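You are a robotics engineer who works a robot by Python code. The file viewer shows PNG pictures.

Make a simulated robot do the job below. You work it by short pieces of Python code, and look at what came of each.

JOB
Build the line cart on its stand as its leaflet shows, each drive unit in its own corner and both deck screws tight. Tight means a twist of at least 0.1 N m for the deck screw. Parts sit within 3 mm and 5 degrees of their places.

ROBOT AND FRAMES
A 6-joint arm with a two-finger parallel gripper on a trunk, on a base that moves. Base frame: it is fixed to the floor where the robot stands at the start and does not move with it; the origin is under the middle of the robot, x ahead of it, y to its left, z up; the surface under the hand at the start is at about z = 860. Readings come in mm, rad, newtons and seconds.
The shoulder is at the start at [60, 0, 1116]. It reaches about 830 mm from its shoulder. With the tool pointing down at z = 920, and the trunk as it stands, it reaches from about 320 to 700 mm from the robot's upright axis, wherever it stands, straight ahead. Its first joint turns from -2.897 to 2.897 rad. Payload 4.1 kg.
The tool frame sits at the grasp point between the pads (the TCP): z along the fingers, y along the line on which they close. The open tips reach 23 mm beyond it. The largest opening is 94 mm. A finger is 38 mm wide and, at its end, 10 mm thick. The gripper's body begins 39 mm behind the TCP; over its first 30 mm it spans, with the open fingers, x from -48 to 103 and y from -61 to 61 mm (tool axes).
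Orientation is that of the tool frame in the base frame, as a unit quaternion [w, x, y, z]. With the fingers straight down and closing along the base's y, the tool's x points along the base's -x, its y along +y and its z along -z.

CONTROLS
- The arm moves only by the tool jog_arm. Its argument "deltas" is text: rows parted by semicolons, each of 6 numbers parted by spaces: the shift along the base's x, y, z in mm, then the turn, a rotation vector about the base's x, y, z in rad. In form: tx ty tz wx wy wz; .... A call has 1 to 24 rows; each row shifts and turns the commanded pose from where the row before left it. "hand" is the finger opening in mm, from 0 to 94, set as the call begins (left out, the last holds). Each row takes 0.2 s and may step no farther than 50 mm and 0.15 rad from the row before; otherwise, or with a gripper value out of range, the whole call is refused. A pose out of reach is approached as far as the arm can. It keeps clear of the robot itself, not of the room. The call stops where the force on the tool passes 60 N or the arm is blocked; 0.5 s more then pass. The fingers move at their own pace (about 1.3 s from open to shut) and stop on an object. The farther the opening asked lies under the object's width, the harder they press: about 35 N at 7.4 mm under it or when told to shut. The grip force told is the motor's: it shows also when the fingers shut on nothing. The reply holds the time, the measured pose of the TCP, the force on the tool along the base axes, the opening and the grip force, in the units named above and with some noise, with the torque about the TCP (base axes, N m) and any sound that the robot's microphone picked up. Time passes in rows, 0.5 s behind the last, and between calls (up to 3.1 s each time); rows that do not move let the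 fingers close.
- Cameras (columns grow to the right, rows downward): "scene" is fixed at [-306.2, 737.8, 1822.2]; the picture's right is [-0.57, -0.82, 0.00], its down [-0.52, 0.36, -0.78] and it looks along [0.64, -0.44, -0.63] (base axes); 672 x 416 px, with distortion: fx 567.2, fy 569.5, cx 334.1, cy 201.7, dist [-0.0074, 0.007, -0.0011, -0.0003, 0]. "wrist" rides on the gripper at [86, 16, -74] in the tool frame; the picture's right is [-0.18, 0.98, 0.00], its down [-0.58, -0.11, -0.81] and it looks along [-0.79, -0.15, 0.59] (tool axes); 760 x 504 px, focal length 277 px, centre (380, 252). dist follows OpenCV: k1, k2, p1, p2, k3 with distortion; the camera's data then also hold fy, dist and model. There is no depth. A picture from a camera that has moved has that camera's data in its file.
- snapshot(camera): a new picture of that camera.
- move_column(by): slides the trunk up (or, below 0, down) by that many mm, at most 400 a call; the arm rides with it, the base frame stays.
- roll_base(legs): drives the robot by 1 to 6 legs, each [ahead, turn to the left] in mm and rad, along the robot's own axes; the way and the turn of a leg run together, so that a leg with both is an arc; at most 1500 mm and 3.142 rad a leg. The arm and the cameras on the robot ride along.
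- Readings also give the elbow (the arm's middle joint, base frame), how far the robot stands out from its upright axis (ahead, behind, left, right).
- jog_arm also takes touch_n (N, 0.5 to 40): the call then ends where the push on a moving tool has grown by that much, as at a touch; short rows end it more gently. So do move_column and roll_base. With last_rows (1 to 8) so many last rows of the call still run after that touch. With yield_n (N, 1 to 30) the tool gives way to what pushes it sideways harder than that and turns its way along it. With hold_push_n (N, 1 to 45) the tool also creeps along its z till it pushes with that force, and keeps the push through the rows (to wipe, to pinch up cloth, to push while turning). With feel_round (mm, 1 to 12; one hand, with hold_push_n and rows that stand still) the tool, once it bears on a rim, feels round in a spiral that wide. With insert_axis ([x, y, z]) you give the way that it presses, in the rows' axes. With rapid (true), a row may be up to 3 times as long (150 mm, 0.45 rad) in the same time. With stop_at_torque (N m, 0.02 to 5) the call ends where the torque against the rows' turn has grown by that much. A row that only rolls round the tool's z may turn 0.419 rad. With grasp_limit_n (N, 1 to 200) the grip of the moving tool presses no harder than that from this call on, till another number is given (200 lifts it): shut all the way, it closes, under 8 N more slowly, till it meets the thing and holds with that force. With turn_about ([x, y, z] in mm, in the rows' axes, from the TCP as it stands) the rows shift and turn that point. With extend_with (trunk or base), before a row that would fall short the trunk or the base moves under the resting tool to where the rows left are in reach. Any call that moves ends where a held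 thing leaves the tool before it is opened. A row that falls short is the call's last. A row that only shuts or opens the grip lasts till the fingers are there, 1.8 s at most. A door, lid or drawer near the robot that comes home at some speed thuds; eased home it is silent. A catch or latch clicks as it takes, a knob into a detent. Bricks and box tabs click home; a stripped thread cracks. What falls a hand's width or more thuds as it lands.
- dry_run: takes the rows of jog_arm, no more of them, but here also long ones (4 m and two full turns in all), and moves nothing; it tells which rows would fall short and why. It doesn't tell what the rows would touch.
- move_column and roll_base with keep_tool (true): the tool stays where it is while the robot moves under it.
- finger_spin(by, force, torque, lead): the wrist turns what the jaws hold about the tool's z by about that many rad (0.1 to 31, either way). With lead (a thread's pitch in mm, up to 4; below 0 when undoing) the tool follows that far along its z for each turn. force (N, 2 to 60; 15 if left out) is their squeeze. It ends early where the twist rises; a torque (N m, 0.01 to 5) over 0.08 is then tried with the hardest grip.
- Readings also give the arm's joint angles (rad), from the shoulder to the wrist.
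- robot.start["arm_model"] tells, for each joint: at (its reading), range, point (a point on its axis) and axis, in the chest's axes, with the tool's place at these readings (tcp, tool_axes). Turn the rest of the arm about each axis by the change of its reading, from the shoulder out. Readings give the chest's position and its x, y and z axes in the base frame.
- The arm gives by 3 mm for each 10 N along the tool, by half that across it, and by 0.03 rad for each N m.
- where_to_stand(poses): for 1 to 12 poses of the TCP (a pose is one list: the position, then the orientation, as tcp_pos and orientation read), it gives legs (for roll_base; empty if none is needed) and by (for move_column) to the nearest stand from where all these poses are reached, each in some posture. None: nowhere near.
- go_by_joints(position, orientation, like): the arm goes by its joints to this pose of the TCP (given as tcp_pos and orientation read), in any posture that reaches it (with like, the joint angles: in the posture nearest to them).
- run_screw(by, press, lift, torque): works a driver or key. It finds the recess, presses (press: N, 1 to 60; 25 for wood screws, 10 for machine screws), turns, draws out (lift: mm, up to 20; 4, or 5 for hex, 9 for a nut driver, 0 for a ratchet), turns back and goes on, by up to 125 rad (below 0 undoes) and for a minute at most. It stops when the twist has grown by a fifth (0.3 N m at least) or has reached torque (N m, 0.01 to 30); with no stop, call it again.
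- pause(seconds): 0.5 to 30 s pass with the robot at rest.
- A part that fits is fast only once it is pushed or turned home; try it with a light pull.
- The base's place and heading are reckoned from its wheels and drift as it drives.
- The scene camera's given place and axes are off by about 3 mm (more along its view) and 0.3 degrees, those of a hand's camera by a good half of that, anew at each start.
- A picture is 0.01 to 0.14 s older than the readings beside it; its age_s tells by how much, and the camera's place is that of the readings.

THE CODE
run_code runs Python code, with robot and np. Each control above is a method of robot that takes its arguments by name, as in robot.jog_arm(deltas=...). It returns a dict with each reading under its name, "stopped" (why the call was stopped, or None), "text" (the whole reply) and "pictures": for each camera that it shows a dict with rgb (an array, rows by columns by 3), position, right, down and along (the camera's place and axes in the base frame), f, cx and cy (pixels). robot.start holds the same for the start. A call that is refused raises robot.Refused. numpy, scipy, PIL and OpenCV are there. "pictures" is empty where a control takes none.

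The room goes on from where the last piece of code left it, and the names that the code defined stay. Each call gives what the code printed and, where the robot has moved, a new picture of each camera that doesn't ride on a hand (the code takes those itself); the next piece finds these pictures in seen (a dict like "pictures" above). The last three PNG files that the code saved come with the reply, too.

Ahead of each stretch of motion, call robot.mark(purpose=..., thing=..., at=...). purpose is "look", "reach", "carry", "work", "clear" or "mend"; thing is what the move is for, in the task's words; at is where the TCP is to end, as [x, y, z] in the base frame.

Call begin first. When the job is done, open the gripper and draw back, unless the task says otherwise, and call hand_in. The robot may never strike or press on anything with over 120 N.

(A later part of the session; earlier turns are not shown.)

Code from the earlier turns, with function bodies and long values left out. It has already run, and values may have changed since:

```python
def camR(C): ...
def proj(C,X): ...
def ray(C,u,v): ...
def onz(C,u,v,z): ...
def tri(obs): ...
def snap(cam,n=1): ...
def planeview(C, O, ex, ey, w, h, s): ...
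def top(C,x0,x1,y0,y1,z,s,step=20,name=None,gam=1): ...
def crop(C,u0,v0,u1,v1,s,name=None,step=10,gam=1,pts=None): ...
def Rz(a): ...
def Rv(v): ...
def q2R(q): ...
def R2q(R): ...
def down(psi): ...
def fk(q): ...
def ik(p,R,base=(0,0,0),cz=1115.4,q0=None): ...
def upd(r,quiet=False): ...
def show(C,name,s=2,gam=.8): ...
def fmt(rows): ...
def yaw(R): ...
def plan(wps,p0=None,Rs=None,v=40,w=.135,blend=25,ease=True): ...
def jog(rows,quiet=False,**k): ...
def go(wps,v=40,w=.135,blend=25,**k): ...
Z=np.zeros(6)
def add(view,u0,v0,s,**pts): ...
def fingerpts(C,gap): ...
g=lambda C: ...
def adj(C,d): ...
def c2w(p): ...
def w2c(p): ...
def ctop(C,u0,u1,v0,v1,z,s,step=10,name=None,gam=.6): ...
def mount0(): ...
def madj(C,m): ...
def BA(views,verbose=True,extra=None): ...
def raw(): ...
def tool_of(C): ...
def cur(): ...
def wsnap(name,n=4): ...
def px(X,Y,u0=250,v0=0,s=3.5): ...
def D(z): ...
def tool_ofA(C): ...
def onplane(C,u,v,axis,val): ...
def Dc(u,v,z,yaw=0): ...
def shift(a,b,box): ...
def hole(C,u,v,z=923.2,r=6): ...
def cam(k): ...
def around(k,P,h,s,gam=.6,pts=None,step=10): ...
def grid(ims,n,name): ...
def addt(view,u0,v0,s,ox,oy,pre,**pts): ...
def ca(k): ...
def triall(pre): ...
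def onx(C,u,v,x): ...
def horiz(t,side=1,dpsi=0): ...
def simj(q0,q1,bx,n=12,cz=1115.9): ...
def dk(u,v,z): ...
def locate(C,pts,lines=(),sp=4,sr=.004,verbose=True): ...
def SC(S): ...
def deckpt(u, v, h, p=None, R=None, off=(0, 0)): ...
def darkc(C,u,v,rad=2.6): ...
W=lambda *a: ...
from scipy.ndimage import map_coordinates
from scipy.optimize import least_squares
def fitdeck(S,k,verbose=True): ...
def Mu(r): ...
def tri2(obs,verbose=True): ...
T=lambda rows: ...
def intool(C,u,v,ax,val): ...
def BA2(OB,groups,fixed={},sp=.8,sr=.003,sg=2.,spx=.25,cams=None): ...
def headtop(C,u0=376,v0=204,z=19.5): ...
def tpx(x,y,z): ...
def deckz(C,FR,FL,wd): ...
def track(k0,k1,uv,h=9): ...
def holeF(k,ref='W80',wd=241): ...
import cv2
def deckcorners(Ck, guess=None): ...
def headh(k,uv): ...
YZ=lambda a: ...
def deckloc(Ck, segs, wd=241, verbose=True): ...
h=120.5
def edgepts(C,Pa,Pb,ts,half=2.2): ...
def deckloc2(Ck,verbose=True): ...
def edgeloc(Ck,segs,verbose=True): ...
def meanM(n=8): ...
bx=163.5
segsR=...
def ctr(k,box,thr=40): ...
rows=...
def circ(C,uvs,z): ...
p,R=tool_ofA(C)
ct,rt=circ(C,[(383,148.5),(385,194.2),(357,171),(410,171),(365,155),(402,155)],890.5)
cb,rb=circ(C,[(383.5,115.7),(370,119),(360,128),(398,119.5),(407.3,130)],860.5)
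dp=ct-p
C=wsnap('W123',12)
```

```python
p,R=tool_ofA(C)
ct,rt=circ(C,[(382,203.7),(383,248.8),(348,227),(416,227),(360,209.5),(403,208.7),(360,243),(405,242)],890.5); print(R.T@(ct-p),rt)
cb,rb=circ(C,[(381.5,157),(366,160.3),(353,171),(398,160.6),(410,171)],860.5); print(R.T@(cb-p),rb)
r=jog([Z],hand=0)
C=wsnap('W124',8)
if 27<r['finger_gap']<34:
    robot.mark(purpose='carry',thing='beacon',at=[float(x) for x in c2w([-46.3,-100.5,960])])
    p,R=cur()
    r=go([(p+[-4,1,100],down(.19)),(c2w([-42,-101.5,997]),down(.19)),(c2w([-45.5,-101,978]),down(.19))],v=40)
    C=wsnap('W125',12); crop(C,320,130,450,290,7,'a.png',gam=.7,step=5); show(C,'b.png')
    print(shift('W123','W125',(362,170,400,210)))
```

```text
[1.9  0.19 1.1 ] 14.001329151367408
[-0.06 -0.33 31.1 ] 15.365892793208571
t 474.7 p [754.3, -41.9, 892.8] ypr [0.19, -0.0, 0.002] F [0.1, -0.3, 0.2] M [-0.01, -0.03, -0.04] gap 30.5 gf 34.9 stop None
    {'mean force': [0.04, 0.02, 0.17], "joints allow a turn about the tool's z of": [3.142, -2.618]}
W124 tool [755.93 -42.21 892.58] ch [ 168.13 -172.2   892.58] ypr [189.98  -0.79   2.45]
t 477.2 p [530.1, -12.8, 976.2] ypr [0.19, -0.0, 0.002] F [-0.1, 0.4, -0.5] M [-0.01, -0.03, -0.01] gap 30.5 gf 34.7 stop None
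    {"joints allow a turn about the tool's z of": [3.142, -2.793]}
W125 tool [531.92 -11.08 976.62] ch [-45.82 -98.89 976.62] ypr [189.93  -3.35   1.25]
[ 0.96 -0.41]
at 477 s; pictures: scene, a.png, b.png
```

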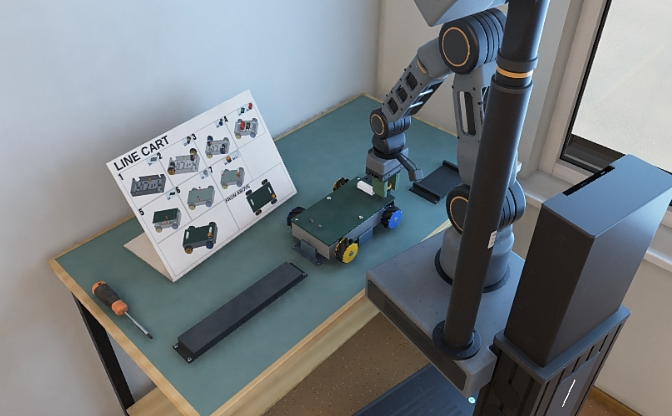

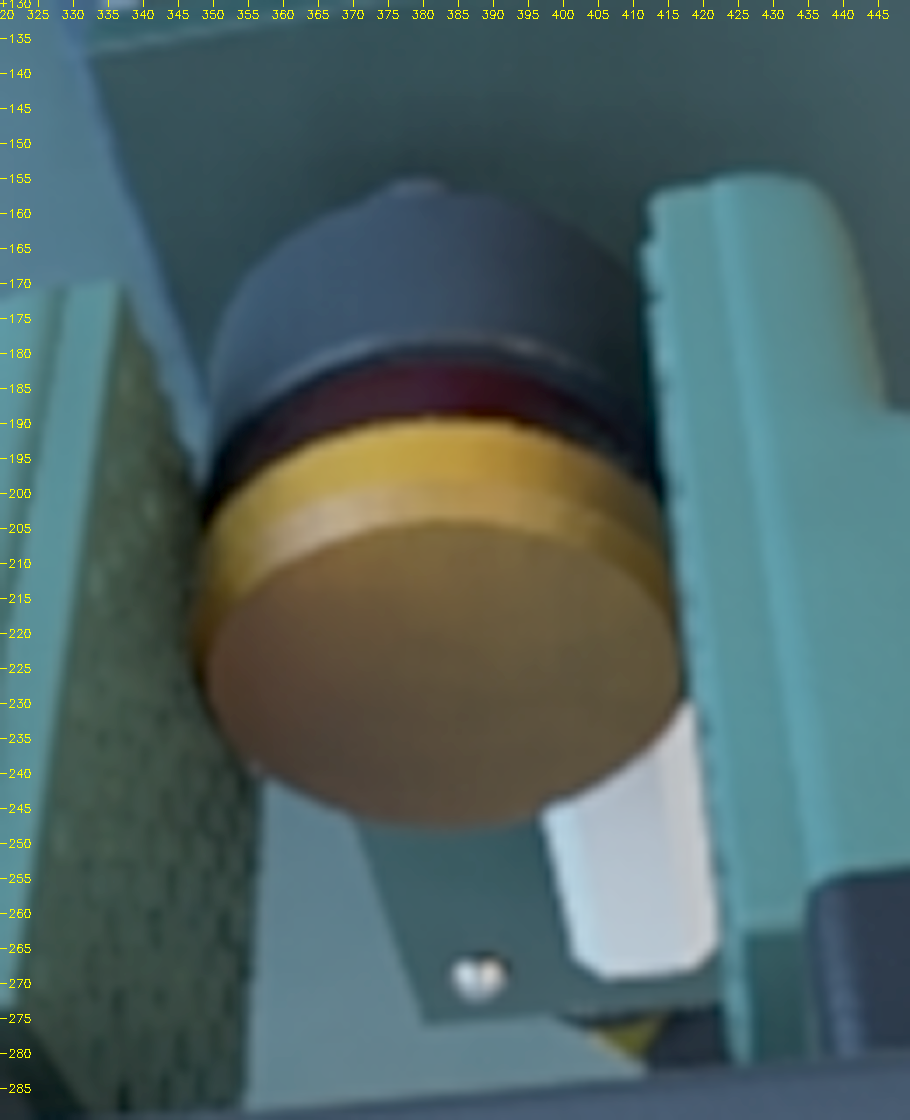

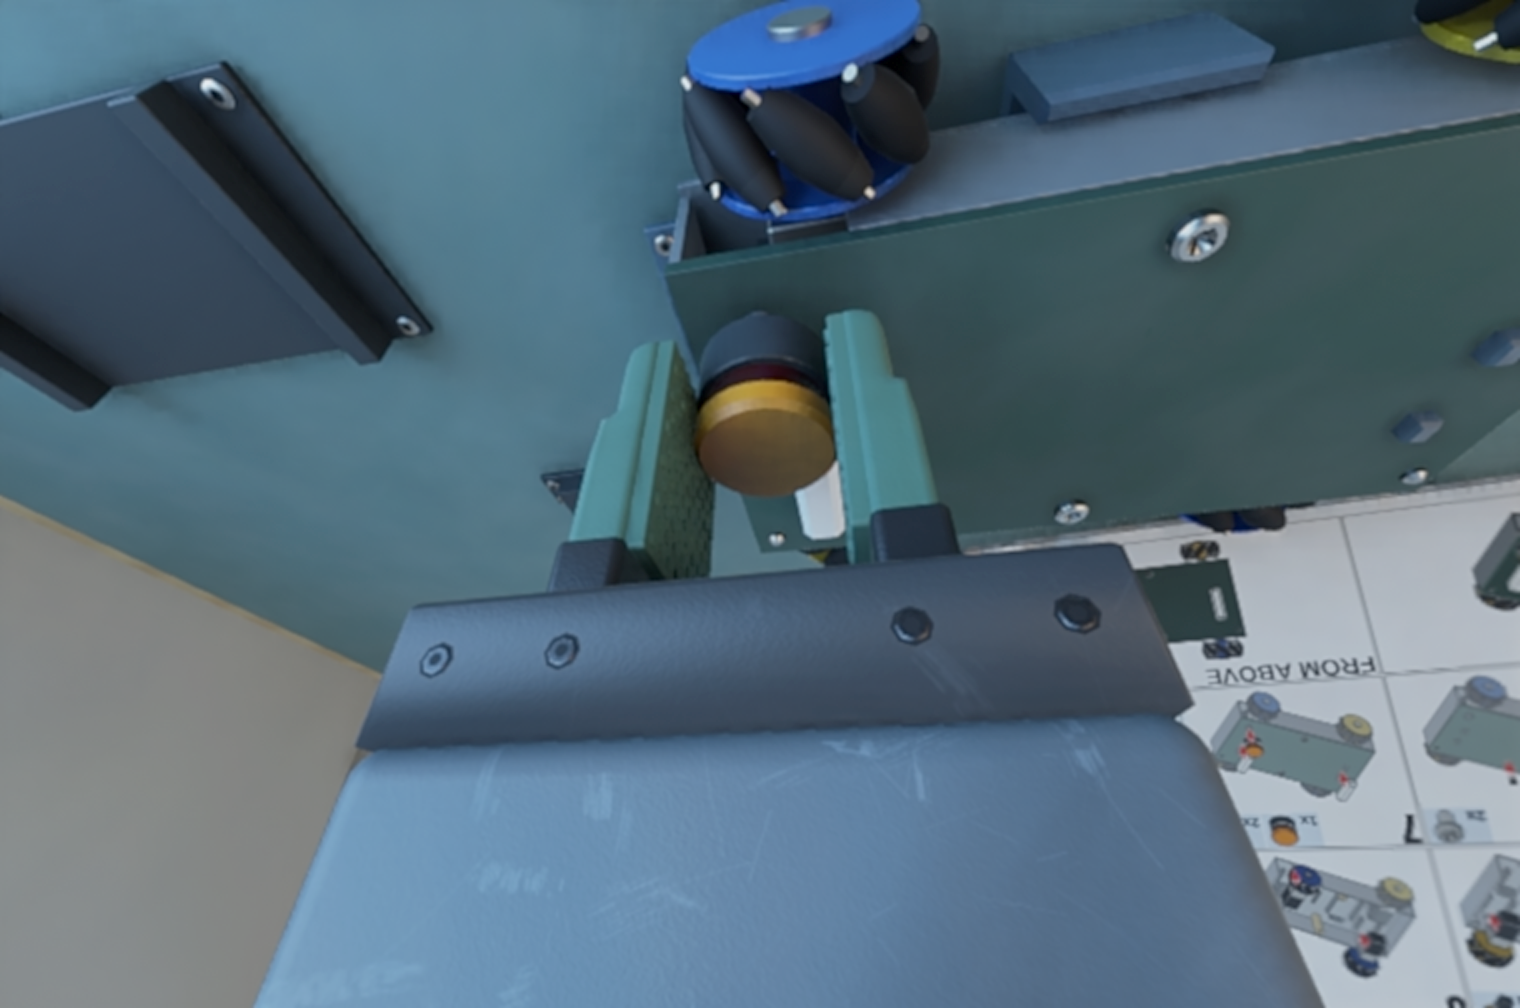

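```python
segsB=[((20,-h,928.3),(60,-h,928.3),8),((-65,-68,923.5),(-65,60,923.5),14),((65,-118,928.3),(65,-104,928.3),4),((65,-40,928.3),(65,-10,928.3),6),((65,15,928.3),(65,45,928.3),6),((25,h,928.3),(50,h,928.3),5),((-60,-h,928.3),(-42,-h,928.3),5)]
K=edgeloc(C,segsB); p,R=tool_ofA(K); e_=w2c(p+R@[-.8,0,32]); print(e_, w2c(onz(K,379.5,154.5,928.3)), w2c(onz(K,599.8,119.7,932.4)))
du,dv=-46.3-e_[0],-100.5-e_[1]; print(du,dv)
```

```text
d [-0.18 -0.96 -0.8   0.88  2.5   6.24] medres 0.2265864485543294 tool [-46.24 -99.22 975.81]
[-45.41 -99.14 943.81] [-51.57 -99.42 928.3 ] [-53.95  -0.91 932.4 ]
-0.8929335479862317 -1.3574321624881662
at 477 s; pictures: none, as the robot has not moved
```

```python
r=jog([Dc(-.5,-.6,-3),Dc(-.4,-.4,-2),Dc(-.1,-.2,-1.2)])
C=wsnap('W126',12)
K=edgeloc(C,segsB); p,R=tool_ofA(K); e_=w2c(p+R@[-.8,0,32]); print(e_)
```

```text
t 478.0 p [529.5, -13.0, 967.8] ypr [0.19, -0.0, 0.002] F [0.0, -0.6, -0.2] M [-0.01, 0.0, -0.01] gap 30.5 gf 34.4 stop None
    {"joints allow a turn about the tool's z of": [3.142, -2.793]}
W126 tool [529.67 -11.54 968.35] ch [-48.12 -98.92 968.35] ypr [190.57  -2.85   2.58]
d [ 3.1  -2.3  -2.93 -3.72  0.2   6.22] medres 0.14040544377723713 tool [ -45.46 -101.54  965.61]
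[ -44.6  -101.58  933.61]
at 478 s; pictures: scene
```

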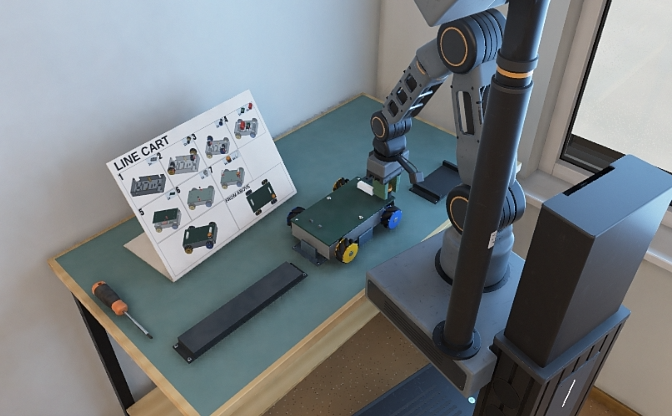

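```python
K125=edgeloc(cam('W125'),segsB,False)
def reloc(Kref,Cn,pts,hw=9,verbose=True):
    # pts: (u,v,z) in the reference picture; patches are matched on their level planes
    obs=[]
    for u,v,z in pts:
        X_=onz(Kref,u,v,z); g=np.arange(-hw,hw+.01,.4); g2=np.arange(-hw-6,hw+6.01,.4)
        def patch(K_,g):
            xx,yy=np.meshgrid(g,g); P=np.c_[xx.ravel()+X_[0],yy.ravel()+X_[1],np.full(xx.size,z)]
            uv=proj(K_,P); return np.stack([map_coordinates(K_['rgb'][...,k].astype(np.float32),[uv[:,1],uv[:,0]],order=1) for k in range(3)],1).reshape(len(g),len(g),3).astype(np.float32)
        m=cv2.matchTemplate(patch(Cn,g2),patch(Kref,g),cv2.TM_CCOEFF_NORMED); j,i=np.unravel_index(m.argmax(),m.shape)
        if m.max()<.75 or min(i,j)==0 or max(i,j)==m.shape[0]-1: print('skip',u,v,m.max()); continue
        sub=lambda a,b,c:(a-c)/(2*(a-2*b+c))
        dx=(i+sub(*m[j,i-1:i+2]))*.4-6; dy=(j+sub(*m[j-1:j+2,i]))*.4-6
        obs.append((X_,tuple(proj(Cn,X_+[dx,dy,0])[0])))
    return locate(Cn,obs,sp=2,sr=.005,verbose=verbose)
ptsB=[(599.8,119.7,931.5),(535.5,256,931.5),(706,238.5,930),(108,46,864),(203,163,864),(333,136,927),(399,12,905)]
K=reloc(K125,C,ptsB[:6]); p,R=tool_ofA(K); e_=w2c(p+R@[-.8,0,32]); print(e_)
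```

```text
shift [ 0.35 -1.69  0.65] [-0.93  0.91  4.52] res [-0.18 -0.37  0.12 -0.03  0.06  0.1  -0.07 -0.12  0.12 -0.16  0.03  2.62]
[ -46.89 -100.29  937.16]
at 478 s; pictures: none, as the robot has not moved
```

```python
robot.mark(purpose='work',thing='beacon',at=[float(x) for x in c2w([-46.3,-100.5,960])])
r=jog([Dc(.4,0,-1.0)]+[D(-1.3)]*6,touch_n=6)
C=wsnap('W127',8); K=reloc(K125,C,ptsB[:5]); p,R=tool_ofA(K); print(w2c(p+R@[-.8,0,32]))
r=jog([Z]*3,hold_push_n=17,feel_round=3)
C=wsnap('W128',8); K=reloc(K125,C,ptsB[:5]); p,R=tool_ofA(K); print(w2c(p+R@[-.8,0,32]),shift('W125','W128',(362,170,400,210)))
crop(C,320,130,450,290,7,'a.png',gam=.7,step=5)
```

```text
t 479.4 p [529.8, -14.1, 967.8] ypr [0.19, -0.002, 0.002] F [1.2, 1.8, 1.3] M [0.07, -0.05, -0.04] gap 30.5 gf 35.4 stop stopped in row 4: the force on the tool changed by as much as was asked; the commanded pose now lies on the row's line, as far along as the tool got
    {"joints allow a turn about the tool's z of": [3.142, -2.793], 'stopped in row 4': "the force on the tool changed by as much as was asked; the commanded pose now lies on the row's line, as far along as the tool got"}
STOPPED stopped in row 4: the force on the tool changed by as much as was asked; the commanded pose now lies on the row's line, as far along as the tool got
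W127 tool [527.58 -13.82 967.75] ch [ -50.61 -100.76  967.75] ypr [190.86  -2.78   2.57]
shift [ 1.94 -0.43 -0.63] [-0.98 -0.99  4.3 ] res [-0.05 -0.09  0.17 -0.25 -0.06  0.26 -0.09  0.15  0.11 -0.06]
[ -47.6  -100.88  935.44]
t 482.1 p [529.8, -13.5, 962.6] ypr [0.188, -0.0, 0.002] F [-2.1, 1.6, 1.8] M [0.07, -0.02, -0.03] gap 30.5 gf 34.8 stop stopped in row 3: it sank and bears again, or is held from two sides; the commanded pose is now the measured one
    {'mean force': [-0.35, 2.13, 8.05], "joints allow a turn about the tool's z of": [3.142, -2.793], 'the tool went since the first touch': [0.0, 1.2, -6.0], 'heard': 'snap', 'stopped in row 3': 'it sank and bears again, or is held from two sides; the commanded pose is now the measured one'}
STOPPED stopped in row 3: it sank and bears again, or is held from two sides; the commanded pose is now the measured one
W128 tool [528.69 -12.91 962.11] ch [ -49.34 -100.07  962.11] ypr [191.26  -0.12   2.77]
skip 535.5 256 0.44840506
skip 706 238.5 0.70907927
shift [ 0.92 -0.3  -0.98] [-0.62 -0.11  3.42] res [ 0.   -0.03 -0.    0.14 -0.   -0.14]
[ -47.56 -100.1   929.37] [0.06 0.05]
at 482 s; pictures: scene, a.png
```

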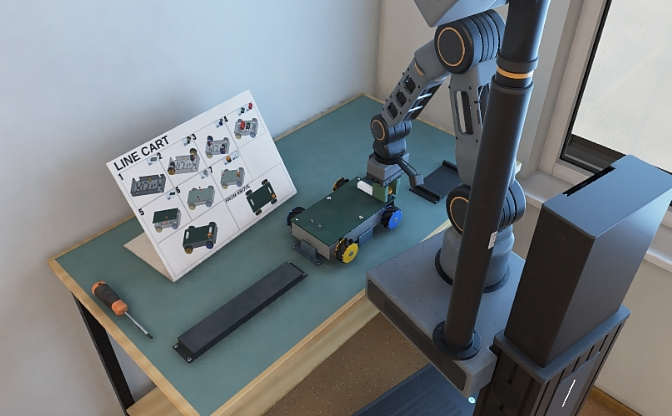

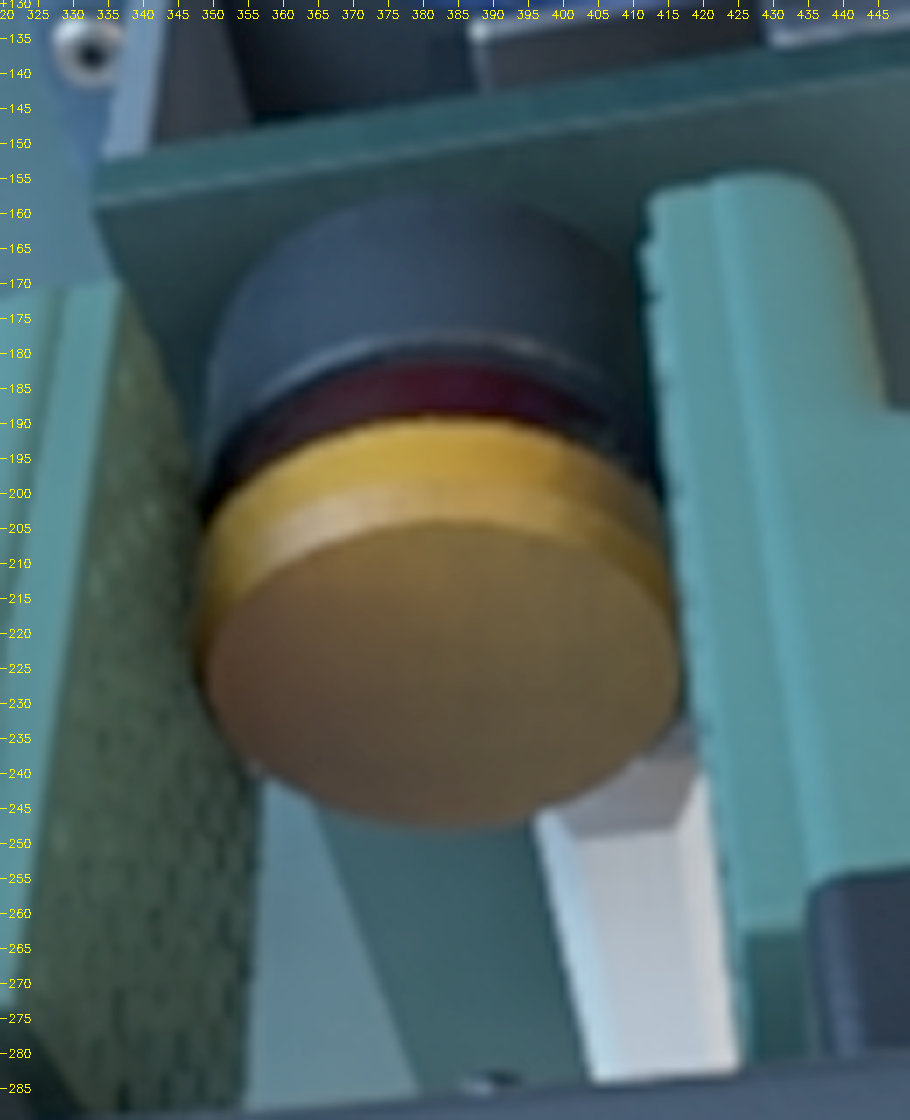

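```python
r=jog([np.array([-.3,.2,1.,0,0,0]),D(.6),Z,Z,Z])
def tilted(psi,t): return Rv(np.array([np.sin(psi),-np.cos(psi),0])*t)@down(psi)
C13=cam('W113')
print([proj(C13,np.array([754,119,860.])+s_*np.array([147,43,266.]))[0].round() for s_ in (0.05,.2,.4,.5,.6)])
b2=tri2([(cam('W39'),619.8,258.5+0),(cam('W40'),661,311.5),(cam('W72'),484,254.3)])
b3=tri2([(cam('W39'),609.3,284.3),(cam('W40'),642.3,332),(cam('W72'),484,270.3)])
a2=np.array([np.cos(.31),np.sin(.31),0])
for t in (.42,.45,.48):
  for off in (0,-5):
    P=np.array([938,96.5,892.])+a2*off
    print(t,off,ik(P,tilted(.31,t),base=(bx,-1.6,0),q0=[-0.1,1.0,0,1.0,0,1.0,0]))
print(ik(c2w([2,91,962]),tilted(.192,.45),base=(bx,-1.6,0),q0=[-0.5,.2,0,2.3,0,.5,0]))
print(robot.start['arm_model'])
```

```text
t 483.1 p [529.8, -13.4, 962.6] ypr [0.188, -0.0, 0.002] F [-1.7, -2.6, -2.6] M [-0.02, 0.01, -0.02] gap 30.5 gf 35.0 stop None
    {'mean force': [-1.66, -2.08, -2.91], "joints allow a turn about the tool's z of": [3.142, -2.793]}
[array([648.,  44.]), array([671., 164.]), array([707., 347.]), array([727., 450.]), array([749., 562.])]
tri [912.7   83.34 879.93] ch [345.98 -78.87 879.93] res [array([0.2, 2. ]), array([-0.4, -0.1]), array([ 0.1, -1. ])]
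tri [953.55  96.35 881.04] ch [388.56 -73.9  881.04] res [array([-1.1,  1.4]), array([0.3, 0.6]), array([ 0.5, -1.1])]
0.42 0 (array([-0.12,  1.55,  0.  ,  0.22,  0.1 ,  0.96, -0.23]), np.float64(0.18074049607398307))
0.42 -5 (array([-0.12,  1.43,  0.  ,  0.46,  0.11,  0.84, -0.25]), np.float64(3.8454654381958055e-13))
0.45 0 (array([-0.12,  1.44,  0.  ,  0.45,  0.12,  0.82, -0.25]), np.float64(9.893379207036404e-13))
0.45 -5 (array([-0.11,  1.38,  0.  ,  0.56,  0.12,  0.76, -0.27]), np.float64(4.183256759015023e-14))
0.48 0 (array([-0.11,  1.39,  0.  ,  0.55,  0.13,  0.74, -0.27]), np.float64(2.2643457860302706e-13))
0.48 -5 (array([-0.11,  1.35,  0.  ,  0.63,  0.14,  0.7 , -0.28]), np.float64(2.831784294821073e-13))
(array([-0.61,  0.26,  0.  ,  2.42, -1.34,  0.18,  1.72]), np.float64(3.475768609670501e-13))
{'at': [0.50527, 0.09303, 0.0, 2.02127, -0.00017, 1.02713, -0.5051], 'range': [[-2.86234, 2.86234], [-1.46608, 2.05949], [0.0, 0.0], [0.03491, 2.56563], [-2.86234, 2.86234], [-2.00713, 2.00713], [-3.00197, 3.00197]], 'point': [[60.0, 0.0, -160.8], [60.0, 0.0, 0.1], [67.6, -4.2, 93.3], [117.0, -31.5, 307.5], [214.1, -85.3, 282.8], [385.6, -180.1, 164.3], [385.6, -180.1, 94.3]], 'axis': [[0.0, 0.0, -1.0], [0.484, 0.8751, 0.0], [0.0, 0.0, 0.0], [0.484, 0.8751, 0.0], [0.7489, -0.4142, -0.5173], [0.484, 0.8751, -0.0001], [0.0, -0.0001, -1.0]], 'slides': [False, False, False, False, False, False, False], 'tcp': [385.6, -180.1, -12.7], 'tool_axes': [[-1.0, 0.0, 0.0], [0.0, 1.0, -0.0001], [0.0, -0.0001, -1.0]]}
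at 483 s; pictures: scene
```

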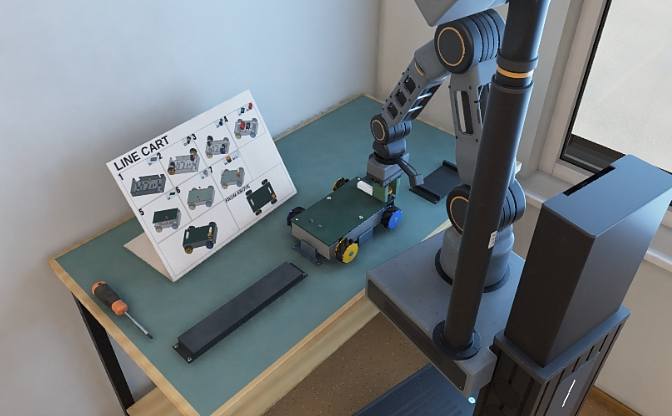

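```python
robot.mark(purpose='reach',thing='light bar',at=[933.,94.5,892.])
p,R=cur()
rows=[np.array([.3,-.2,-1.3,0,0,0]),Z,Z]+plan([(p+[0,0,45],down(.19)),(np.array([700,20,1005.]),tilted(.24,.15)),(np.array([880,72,975.]),tilted(.31,.45)),(np.array([922,90,925.]),tilted(.31,.45))],v=38)
d=robot.dry_run(deltas=T(rows))['text']; print(d,len(rows))
P_,R_=p.copy(),R.copy(); n2=np.array([-np.sin(.31),np.cos(.31),0])
for w_ in rows:
    P_=P_+w_[:3]; R_=Rv(np.array(w_[3:],float))@R_
    print(P_.round(),'camlow',(P_+R_@[103,0,-39]).round(),'lat',round((P_+R_@[0,61,-50]-[938,96.5,0])@n2))
if d.startswith('every'):
    r=jog(rows,hand=42)
    C=wsnap('W129',12); show(C,'b.png')
```

```text
every row is in reach 17
[529. -13. 961.] camlow [ 428.  -33. 1000.] lat 81
[529. -13. 961.] camlow [ 428.  -33. 1000.] lat 81
[529. -13. 961.] camlow [ 428.  -33. 1000.] lat 81
[529. -13. 979.] camlow [ 428.  -33. 1017.] lat 81
[ 540.  -11. 1004.] camlow [ 438.  -31. 1042.] lat 80
[ 575.   -4. 1005.] camlow [ 472.  -25. 1040.] lat 76
[ 611.    3. 1005.] camlow [ 508.  -20. 1036.] lat 71
[ 646.    9. 1004.] camlow [ 542.  -14. 1033.] lat 67
[ 683.   16. 1004.] camlow [ 578.   -9. 1029.] lat 63
[ 718.   25. 1001.] camlow [ 613.   -1. 1021.] lat 60
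[753.  35. 995.] camlow [ 648.    7. 1008.] lat 59
[789.  45. 989.] camlow [683.  15. 996.] lat 58
[823.  55. 983.] camlow [717.  24. 984.] lat 57
[858.  65. 977.] camlow [753.  33. 972.] lat 56
[888.  75. 963.] camlow [784.  42. 954.] lat 56
[911.  85. 937.] camlow [807.  52. 927.] lat 58
[922.  90. 924.] camlow [818.  56. 914.] lat 59
t 487.1 p [924.8, 88.2, 924.0] ypr [0.307, -0.451, -0.0] F [0.2, 0.8, 0.1] M [-0.01, 0.02, 0.02] gap 41.8 gf 0.0 stop None
    {"joints allow a turn about the tool's z of": [3.316, -2.618]}
W129 tool [924.53  89.3  924.88] ch [358.73 -75.27 924.88] ypr [ 306.61 -452.46   -0.76]
at 487 s; pictures: scene, b.png
```

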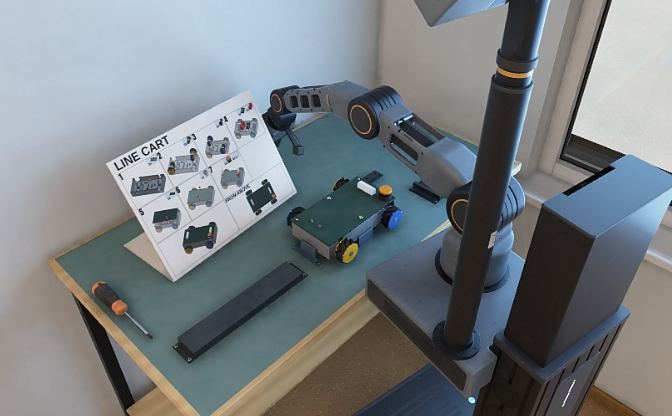

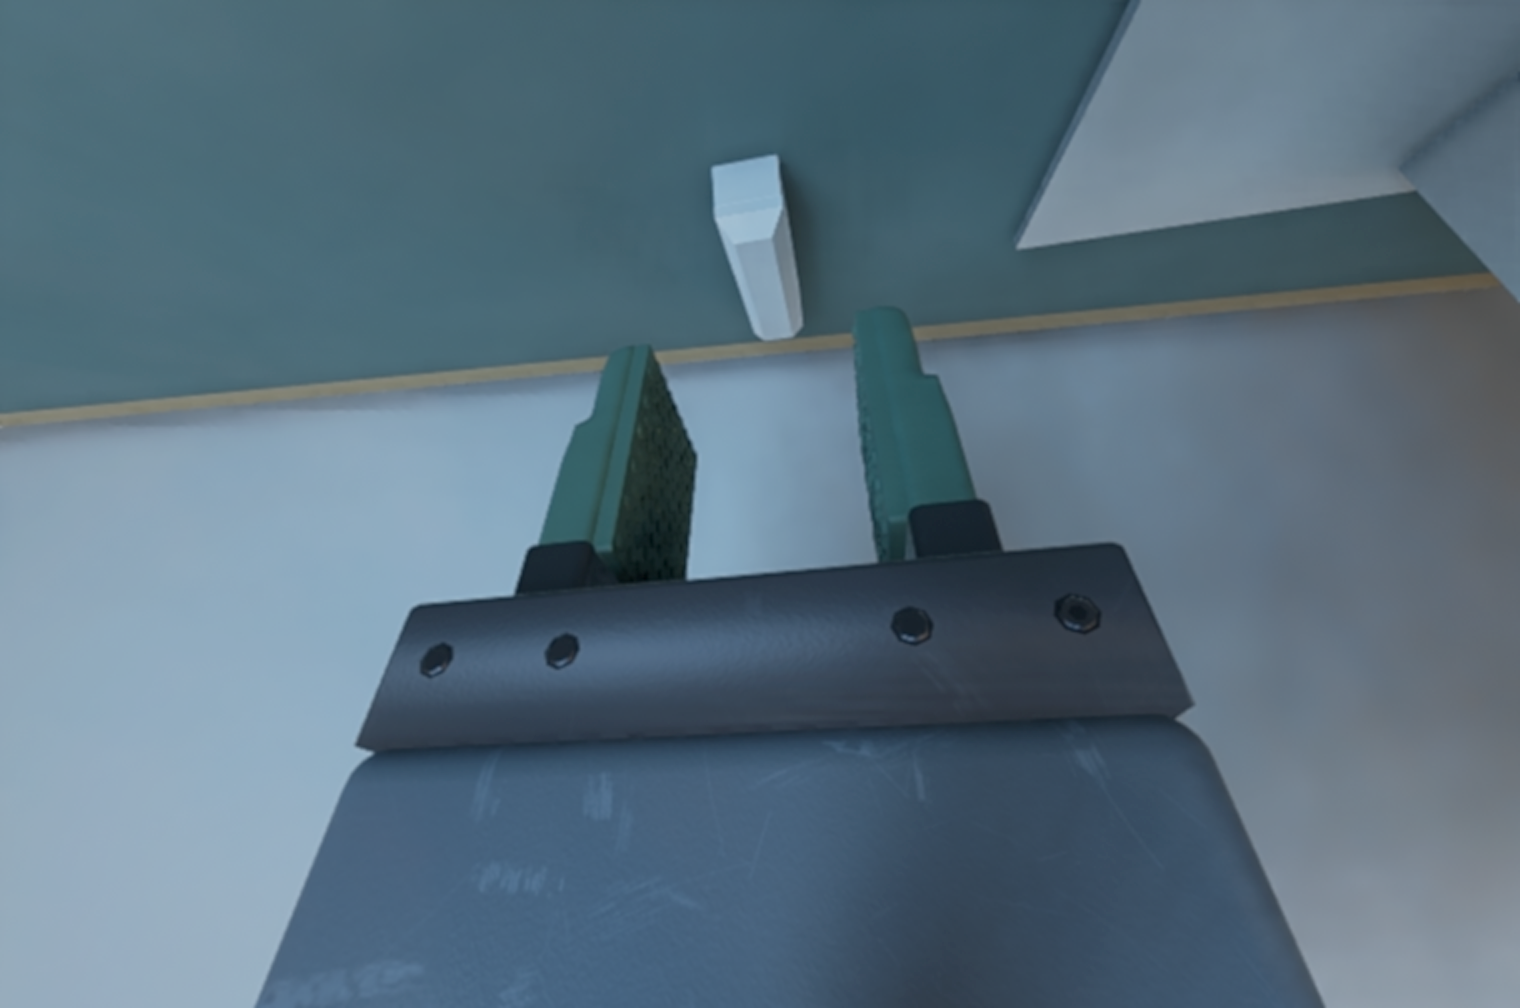

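```python
crop(C,340,65,420,180,10,'a.png',gam=1.1,step=5)
C4=cam('W114'); C3=cam('W113')
def barpts(q):
    L,Wd,H1,H2,i_=q
    return {'NRb':(-L/2,-Wd/2,0),'NLb':(-L/2,Wd/2,0),'NRs':(-L/2,-Wd/2,H1),'NLs':(-L/2,Wd/2,H1),'FRs':(L/2,-Wd/2,H1),'FLs':(L/2,Wd/2,H1),
            'NRt':(-L/2+i_,-Wd/2+i_,H2),'NLt':(-L/2+i_,Wd/2-i_,H2),'FRt':(L/2-i_,-Wd/2+i_,H2),'FLt':(L/2-i_,Wd/2-i_,H2)}
o4={'NRb':(354.6,147.8),'NLb':(388.3,141.8),'NRs':(352,166.3),'NLs':(388.6,160.6),'NRt':(362,179.2),'NLt':(382.3,176),'FRt':(381.7,247.3),'FLt':(398,245.4),'FLs':(404.6,241),'FRs':(377.3,244)}
o3={'NRb':(359,103),'NLb':(388.7,98.3),'NRs':(357,116),'NLs':(389.7,110.7),'FLs':(402,196),'NRt':(365.3,127.2),'NLt':(383.3,124.3),'FRt':(381.5,200.3),'FLt':(395.7,198.4)}
zb=tool_ofA(C4)[0][2]-29.2
def f(x):
    P=barpts(x[:5]); res=[]
    for Ck,o,c in ((C4,o4,np.r_[x[5:7],zb]),(C3,o3,x[8:11])):
        for n,uv in o.items(): res.append(proj(Ck,c+Rz(x[7])@np.array(P[n]))[0]-uv)
    return np.concatenate(res)
s_=least_squares(f,[50,14.5,12.5,18,3.2,825,33,.31,825,33,859]); print(s_.x,np.std(s_.fun)); BQ=s_.x[:5]
```

```text
[ 50.99  14.58  12.29  17.09   3.15 826.22  33.37   0.31 826.58  33.22
 859.24] 0.2530117108638719
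at 487 s; pictures: a.png
```

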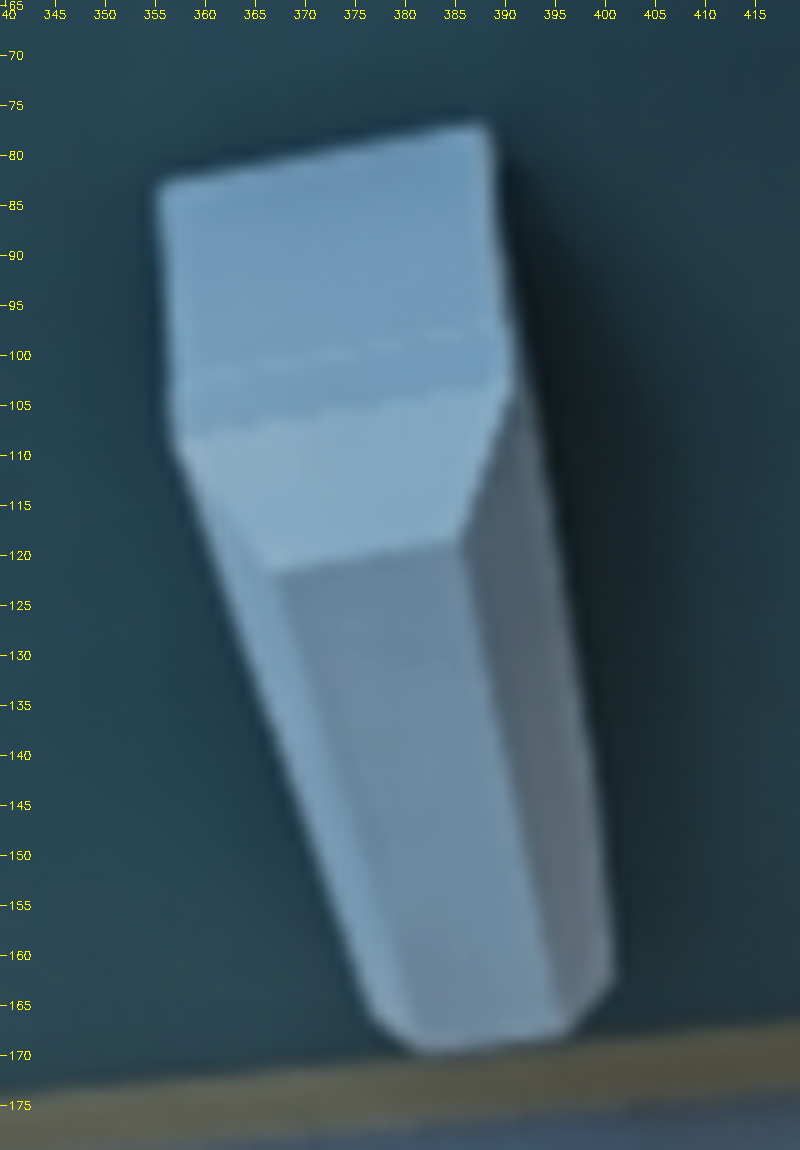

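```python
def barfit(Ck,o,x0,tilt=False):
    P=barpts(BQ)
    def f(x):
        Rb=Rz(x[3])@Rv(np.r_[0,x[4],0])
        return np.concatenate([proj(Ck,x[:3]+Rb@np.array(P[n]))[0]-uv for n,uv in o.items()]+[[x[4]*(5 if tilt else 300)]])
    s_=least_squares(f,np.r_[x0,1e-4]); print('bar',s_.x[:3],'yaw %.4f pitch %.4f rms %.2f'%(s_.x[3],s_.x[4],np.std(s_.fun))); return s_.x
xb=barfit(C,{'NRb':(355.2,82.7),'NLb':(388.5,76.5),'NRs':(356.7,108.7),'NLs':(391,102.8),'NRt':(366.5,121.8),'NLt':(385.4,118.4),'FRt':(381.6,170.2),'FLt':(396.2,168),'FLs':(401.4,162.2),'FRs':(376.5,166)},[938,96,860,.31])
p,R=tool_ofA(C); a2=np.array([np.cos(xb[3]),np.sin(xb[3]),0])
tgt=xb[:3]-2*a2+[0,0,23.8*np.cos(.45)+19*np.sin(.45)+3.5]; print(tgt,tgt-p)
```

```text
bar [938.09  95.68 860.61] yaw 0.2937 pitch -0.0001 rms 0.25
[936.18  95.1  893.8 ] [ 11.73   5.85 -31.28]
at 487 s; pictures: none, as the robot has not moved
```

```python
rows=plan([(tgt+[-1,-.5,14],tilted(xb[3],.45)),(tgt+[-1,-.5,0],tilted(xb[3],.45))],v=14,blend=8)
d=robot.dry_run(deltas=T(rows))['text']; print(d,len(rows))
if d.startswith('every'):
    r=jog(rows,hand=30)
    C=wsnap('W130',12); crop(C,330,120,440,240,10,'a.png',gam=1.0,step=5)
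```

```text
every row is in reach 4
t 488.1 p [932.8, 95.0, 894.6] ypr [0.297, -0.451, -0.0] F [0.1, 0.0, 0.6] M [0.0, -0.01, 0.01] gap 29.7 gf 0.1 stop None
    {"joints allow a turn about the tool's z of": [3.142, -2.618]}
W130 tool [932.49  95.13 894.66] ch [367.65 -71.08 894.66] ypr [ 297.32 -448.67   -0.98]
at 488 s; pictures: scene, a.png
```

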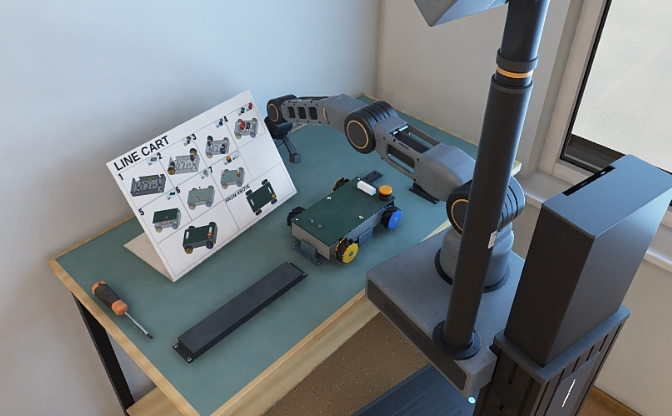

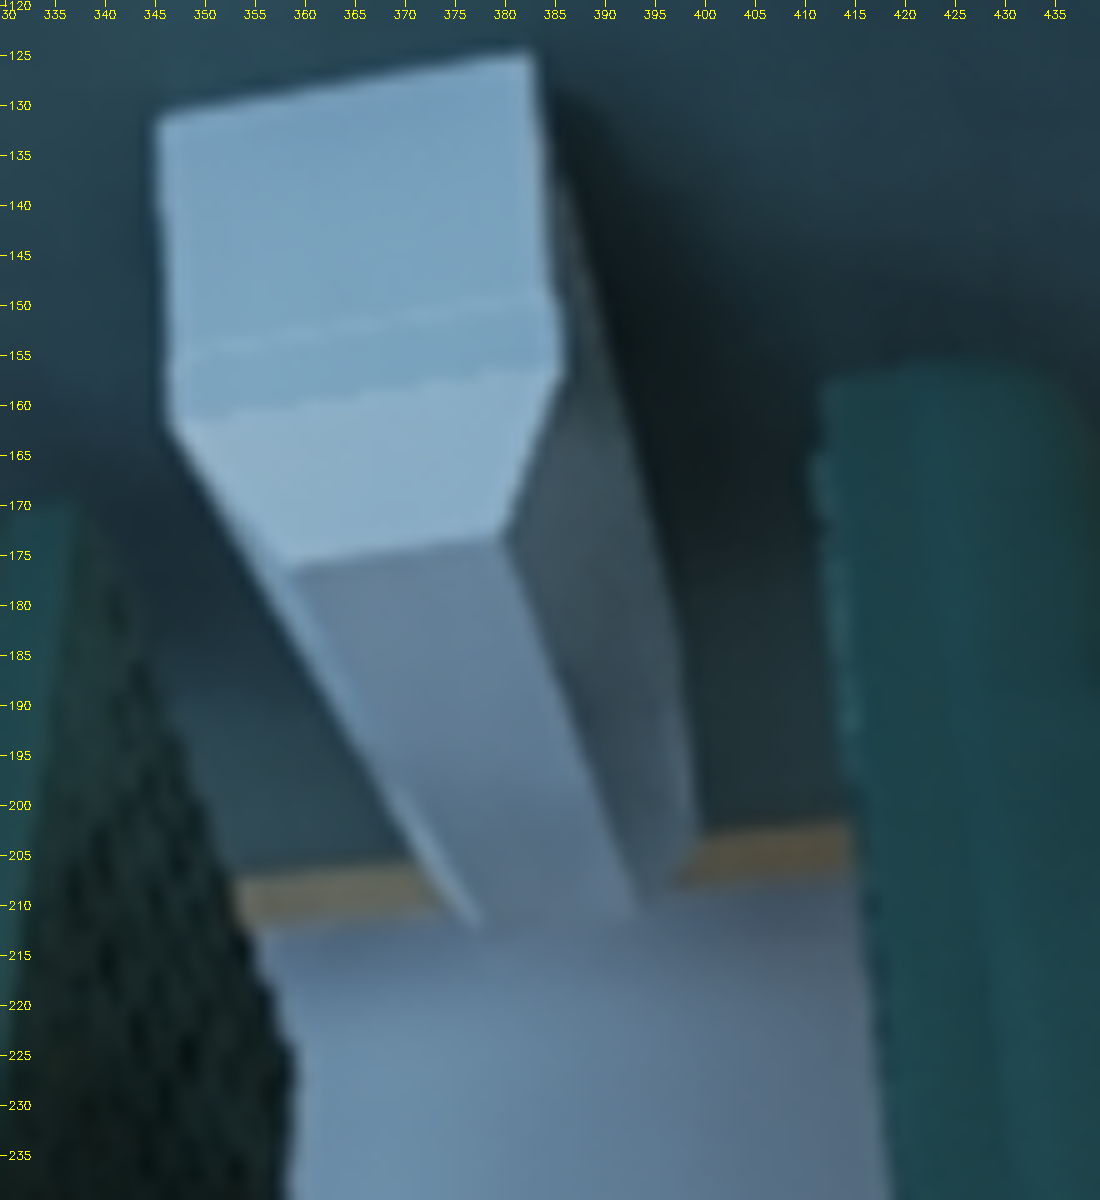

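```python
o130={'NRb':(344.8,131),'NLb':(382.8,124.3),'NRs':(346,162.3),'NLs':(386,156),'NRt':(358.2,176.8),'NLt':(379.8,173.2),'FRt':(378,213),'FLt':(393.4,211),'FLs':(399.4,203.5)}
xb=barfit(C,o130,[938,96,860,.3])
p,R=tool_ofA(C); Rb=Rz(xb[3])
print('tcp in bar',Rb.T@(p-xb[:3]),'low corner',Rb.T@(p+R@[18.5,0,23.8]-xb[:3]))
```

```text
bar [936.94  95.52 859.64] yaw 0.2928 pitch 0.0013 rms 0.36
tcp in bar [-4.47  0.88 35.22] low corner [-10.82   0.82   5.75]
at 488 s; pictures: none, as the robot has not moved
```

```python
d_=Rb@np.array([2.2,-.8,-3.2])
r=jog([np.r_[d_*.6,0,0,0],np.r_[d_*.4,0,0,0]],touch_n=5)
r=jog([Z],hand=0)
C=wsnap('W131',12); crop(C,330,120,440,240,10,'a.png',gam=1.0,step=5)
```

```text
t 488.9 p [936.0, 95.5, 890.9] ypr [0.297, -0.451, -0.0] F [0.0, 0.3, -0.2] M [-0.02, -0.01, -0.01] gap 29.7 gf 0.0 stop None
    {"joints allow a turn about the tool's z of": [3.142, -2.618]}
t 489.9 p [936.8, 93.9, 891.5] ypr [0.297, -0.451, -0.0] F [-0.6, 0.8, 0.7] M [0.03, 0.02, -0.01] gap 13.3 gf 35.0 stop None
    {'mean force': [-0.3, 0.07, -0.14], "joints allow a turn about the tool's z of": [3.142, -2.618]}
W131 tool [936.42  93.9  891.18] ch [371.28 -73.03 891.18] ypr [ 296.96 -449.68   -0.88]
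at 490 s; pictures: scene, a.png
```

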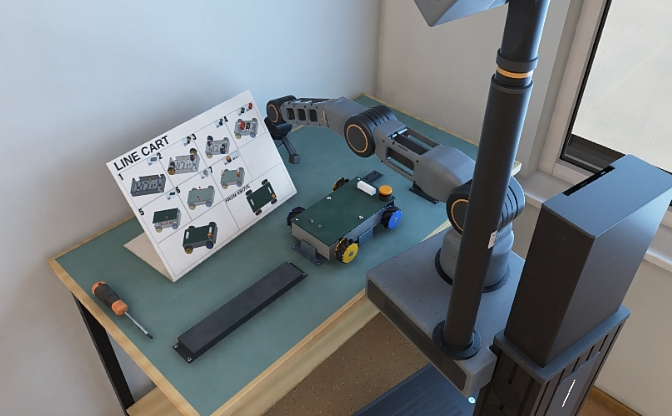

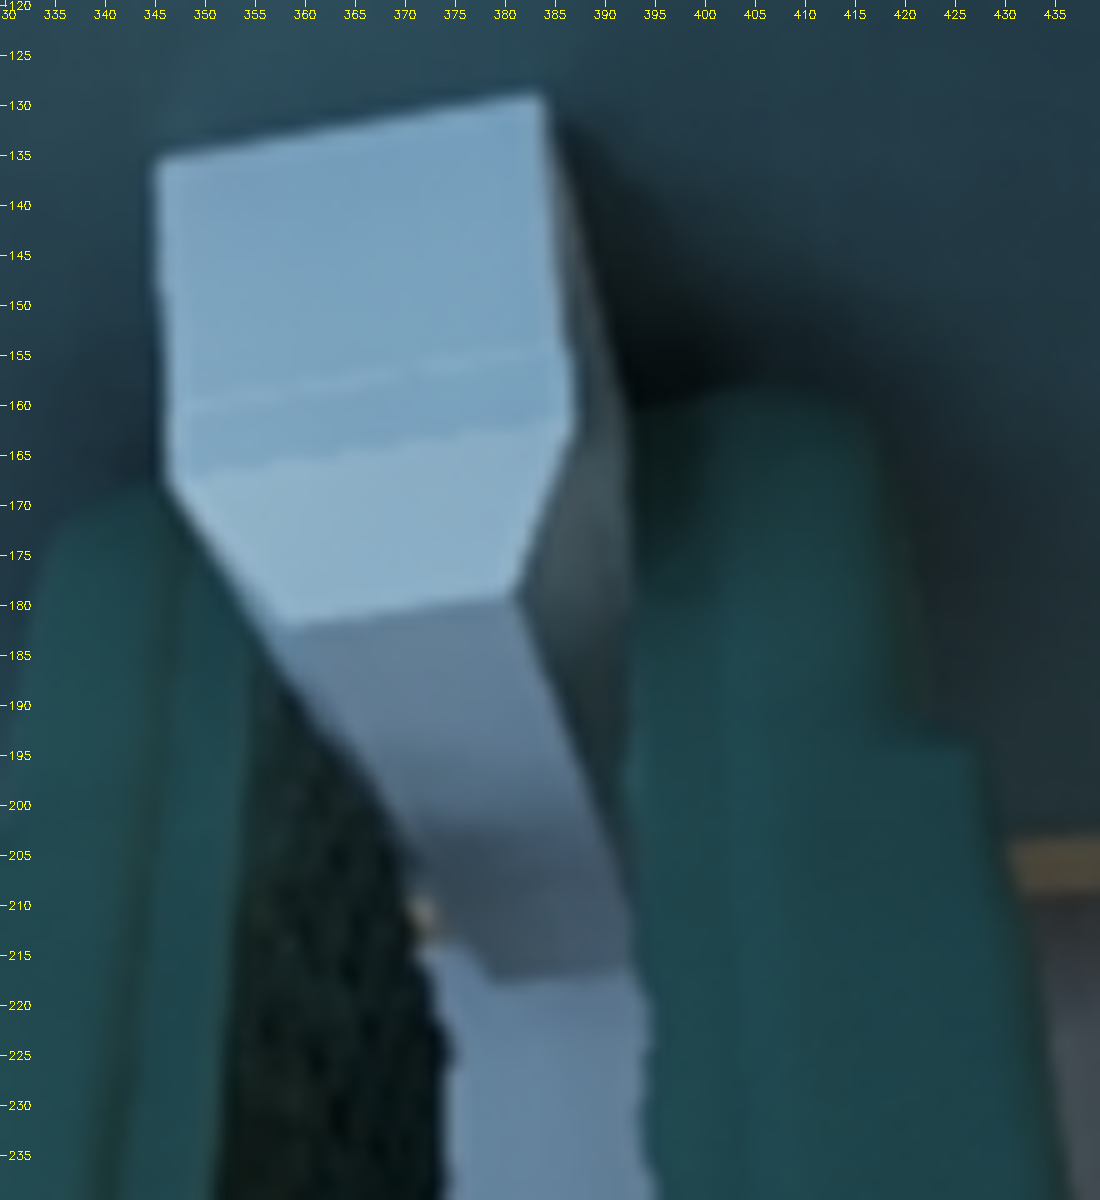

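```python
o131={'NRb':(344.8,135.3),'NLb':(384,128.4),'NRs':(345.8,168),'NLs':(387.3,161.3),'NRt':(358.2,182.6),'NLt':(380.9,179),'FRt':(379,218),'FRs':(374,213.5)}
xb=barfit(C,o131,[938,96,860,.3])
p,R=tool_ofA(C); Rb=Rz(xb[3]); tb=Rb.T@(p-xb[:3]); print('tcp in bar',tb,'low corner',Rb.T@(p+R@[18.5,0,23.8]-xb[:3]))
BT=R.T@(xb[:3]-p); BR=R.T@Rb
robot.mark(purpose='carry',thing='light bar',at=[float(x) for x in c2w([7.5+tb[0],91,928.3+tb[2]])])
rows=plan([(p+[-6,-2,30],tilted(.297,.45)),(np.array([880,70,975.]),tilted(.297,.45)),(np.array([740,50,1000.]),tilted(.27,.45)),(c2w([14,86,998]),tilted(.19,.45)),(c2w([7.5+tb[0],90,979]),tilted(.19,.45))],v=35)
d=robot.dry_run(deltas=T(rows))['text']; print(d,len(rows))
P_,R_=p.copy(),R.copy(); q_=np.array(r['joint angles']); Q=[]
for w_ in rows:
    P_=P_+w_[:3]; R_=Rv(np.array(w_[3:],float))@R_; q_=ik(P_,R_,base=(bx,-1.6,0),q0=q_)[0]; print(P_.round(),q_)
```

```text
bar [937.13  94.03 860.41] yaw 0.2976 pitch -0.0000 rms 0.43
tcp in bar [-0.81  0.05 30.96] low corner [-7.13  0.03  1.48]
every row is in reach 16
[933.  93. 907.] [-0.11  1.34  0.    0.6   0.11  0.77 -0.25]
[918.  86. 934.] [-0.11  1.18  0.    0.81  0.13  0.71 -0.27]
[896.  77. 958.] [-0.09  1.04  0.    1.02  0.15  0.65 -0.3 ]
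[871.  69. 976.] [-0.08  0.91  0.    1.2   0.16  0.59 -0.33]
[839.  64. 982.] [-0.08  0.8   0.    1.39  0.18  0.52 -0.35]
[807.  60. 988.] [-0.08  0.69  0.    1.56  0.2   0.45 -0.37]
[775.  55. 994.] [-0.07  0.6   0.    1.71  0.23  0.4  -0.39]
[743.  53. 999.] [-0.08  0.51  0.    1.85  0.24  0.35 -0.41]
[ 714.   68. 1000.] [-0.12  0.44  0.    1.96  0.2   0.3  -0.32]
[ 687.   87. 1000.] [-0.18  0.38  0.    2.06  0.12  0.26 -0.17]
[660. 107. 999.] [-0.24  0.33  0.    2.14 -0.02  0.22  0.03]
[633. 126. 999.] [-0.32  0.28  0.    2.22 -0.21  0.2   0.29]
[606. 146. 999.] [-0.4   0.24  0.    2.28 -0.44  0.2   0.6 ]
[579. 165. 998.] [-0.5   0.2   0.    2.34 -0.64  0.21  0.9 ]
[555. 181. 991.] [-0.58  0.19  0.    2.38 -0.85  0.22  1.19]
[547. 184. 979.] [-0.6   0.22  0.    2.4  -1.04  0.21  1.41]
at 490 s; pictures: scene
```

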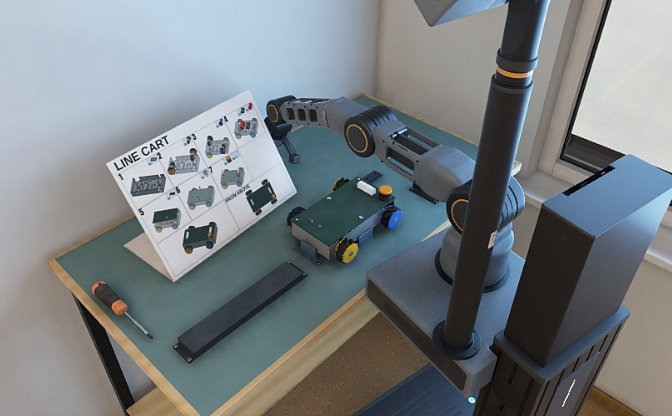

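```python
rows=plan([(p+[-6,-2,30],tilted(.297,.45)),(np.array([880,70,975.]),tilted(.297,.45)),(np.array([740,50,1000.]),tilted(.27,.45)),(c2w([14,86,998]),tilted(.19,.45)),(c2w([7.5+tb[0],90,979]),tilted(.19,.45))],v=26)
print(len(rows))
r=jog(rows); print(r['joint angles'])
C=wsnap('W132',12); crop(C,330,100,440,240,8,'a.png',gam=.9,step=5); show(C,'b.png')
print(shift('W131','W132',(350,150,385,190)))
```

```text
21
t 494.6 p [546.6, 184.8, 980.0] ypr [0.195, -0.45, 0.001] F [-0.6, 0.0, 0.1] M [0.01, 0.0, -0.04] gap 13.3 gf 35.0 stop None
    {"joints allow a turn about the tool's z of": [1.571, -4.363]}
[-0.613, 0.208, 0.0, 2.414, -1.052, 0.204, 1.421]
W132 tool [546.64 184.54 981.86] ch [  5.96  90.32 981.86] ypr [ 191.47 -449.83    0.56]
[0.57 0.63]
at 495 s; pictures: scene, a.png, b.png
```

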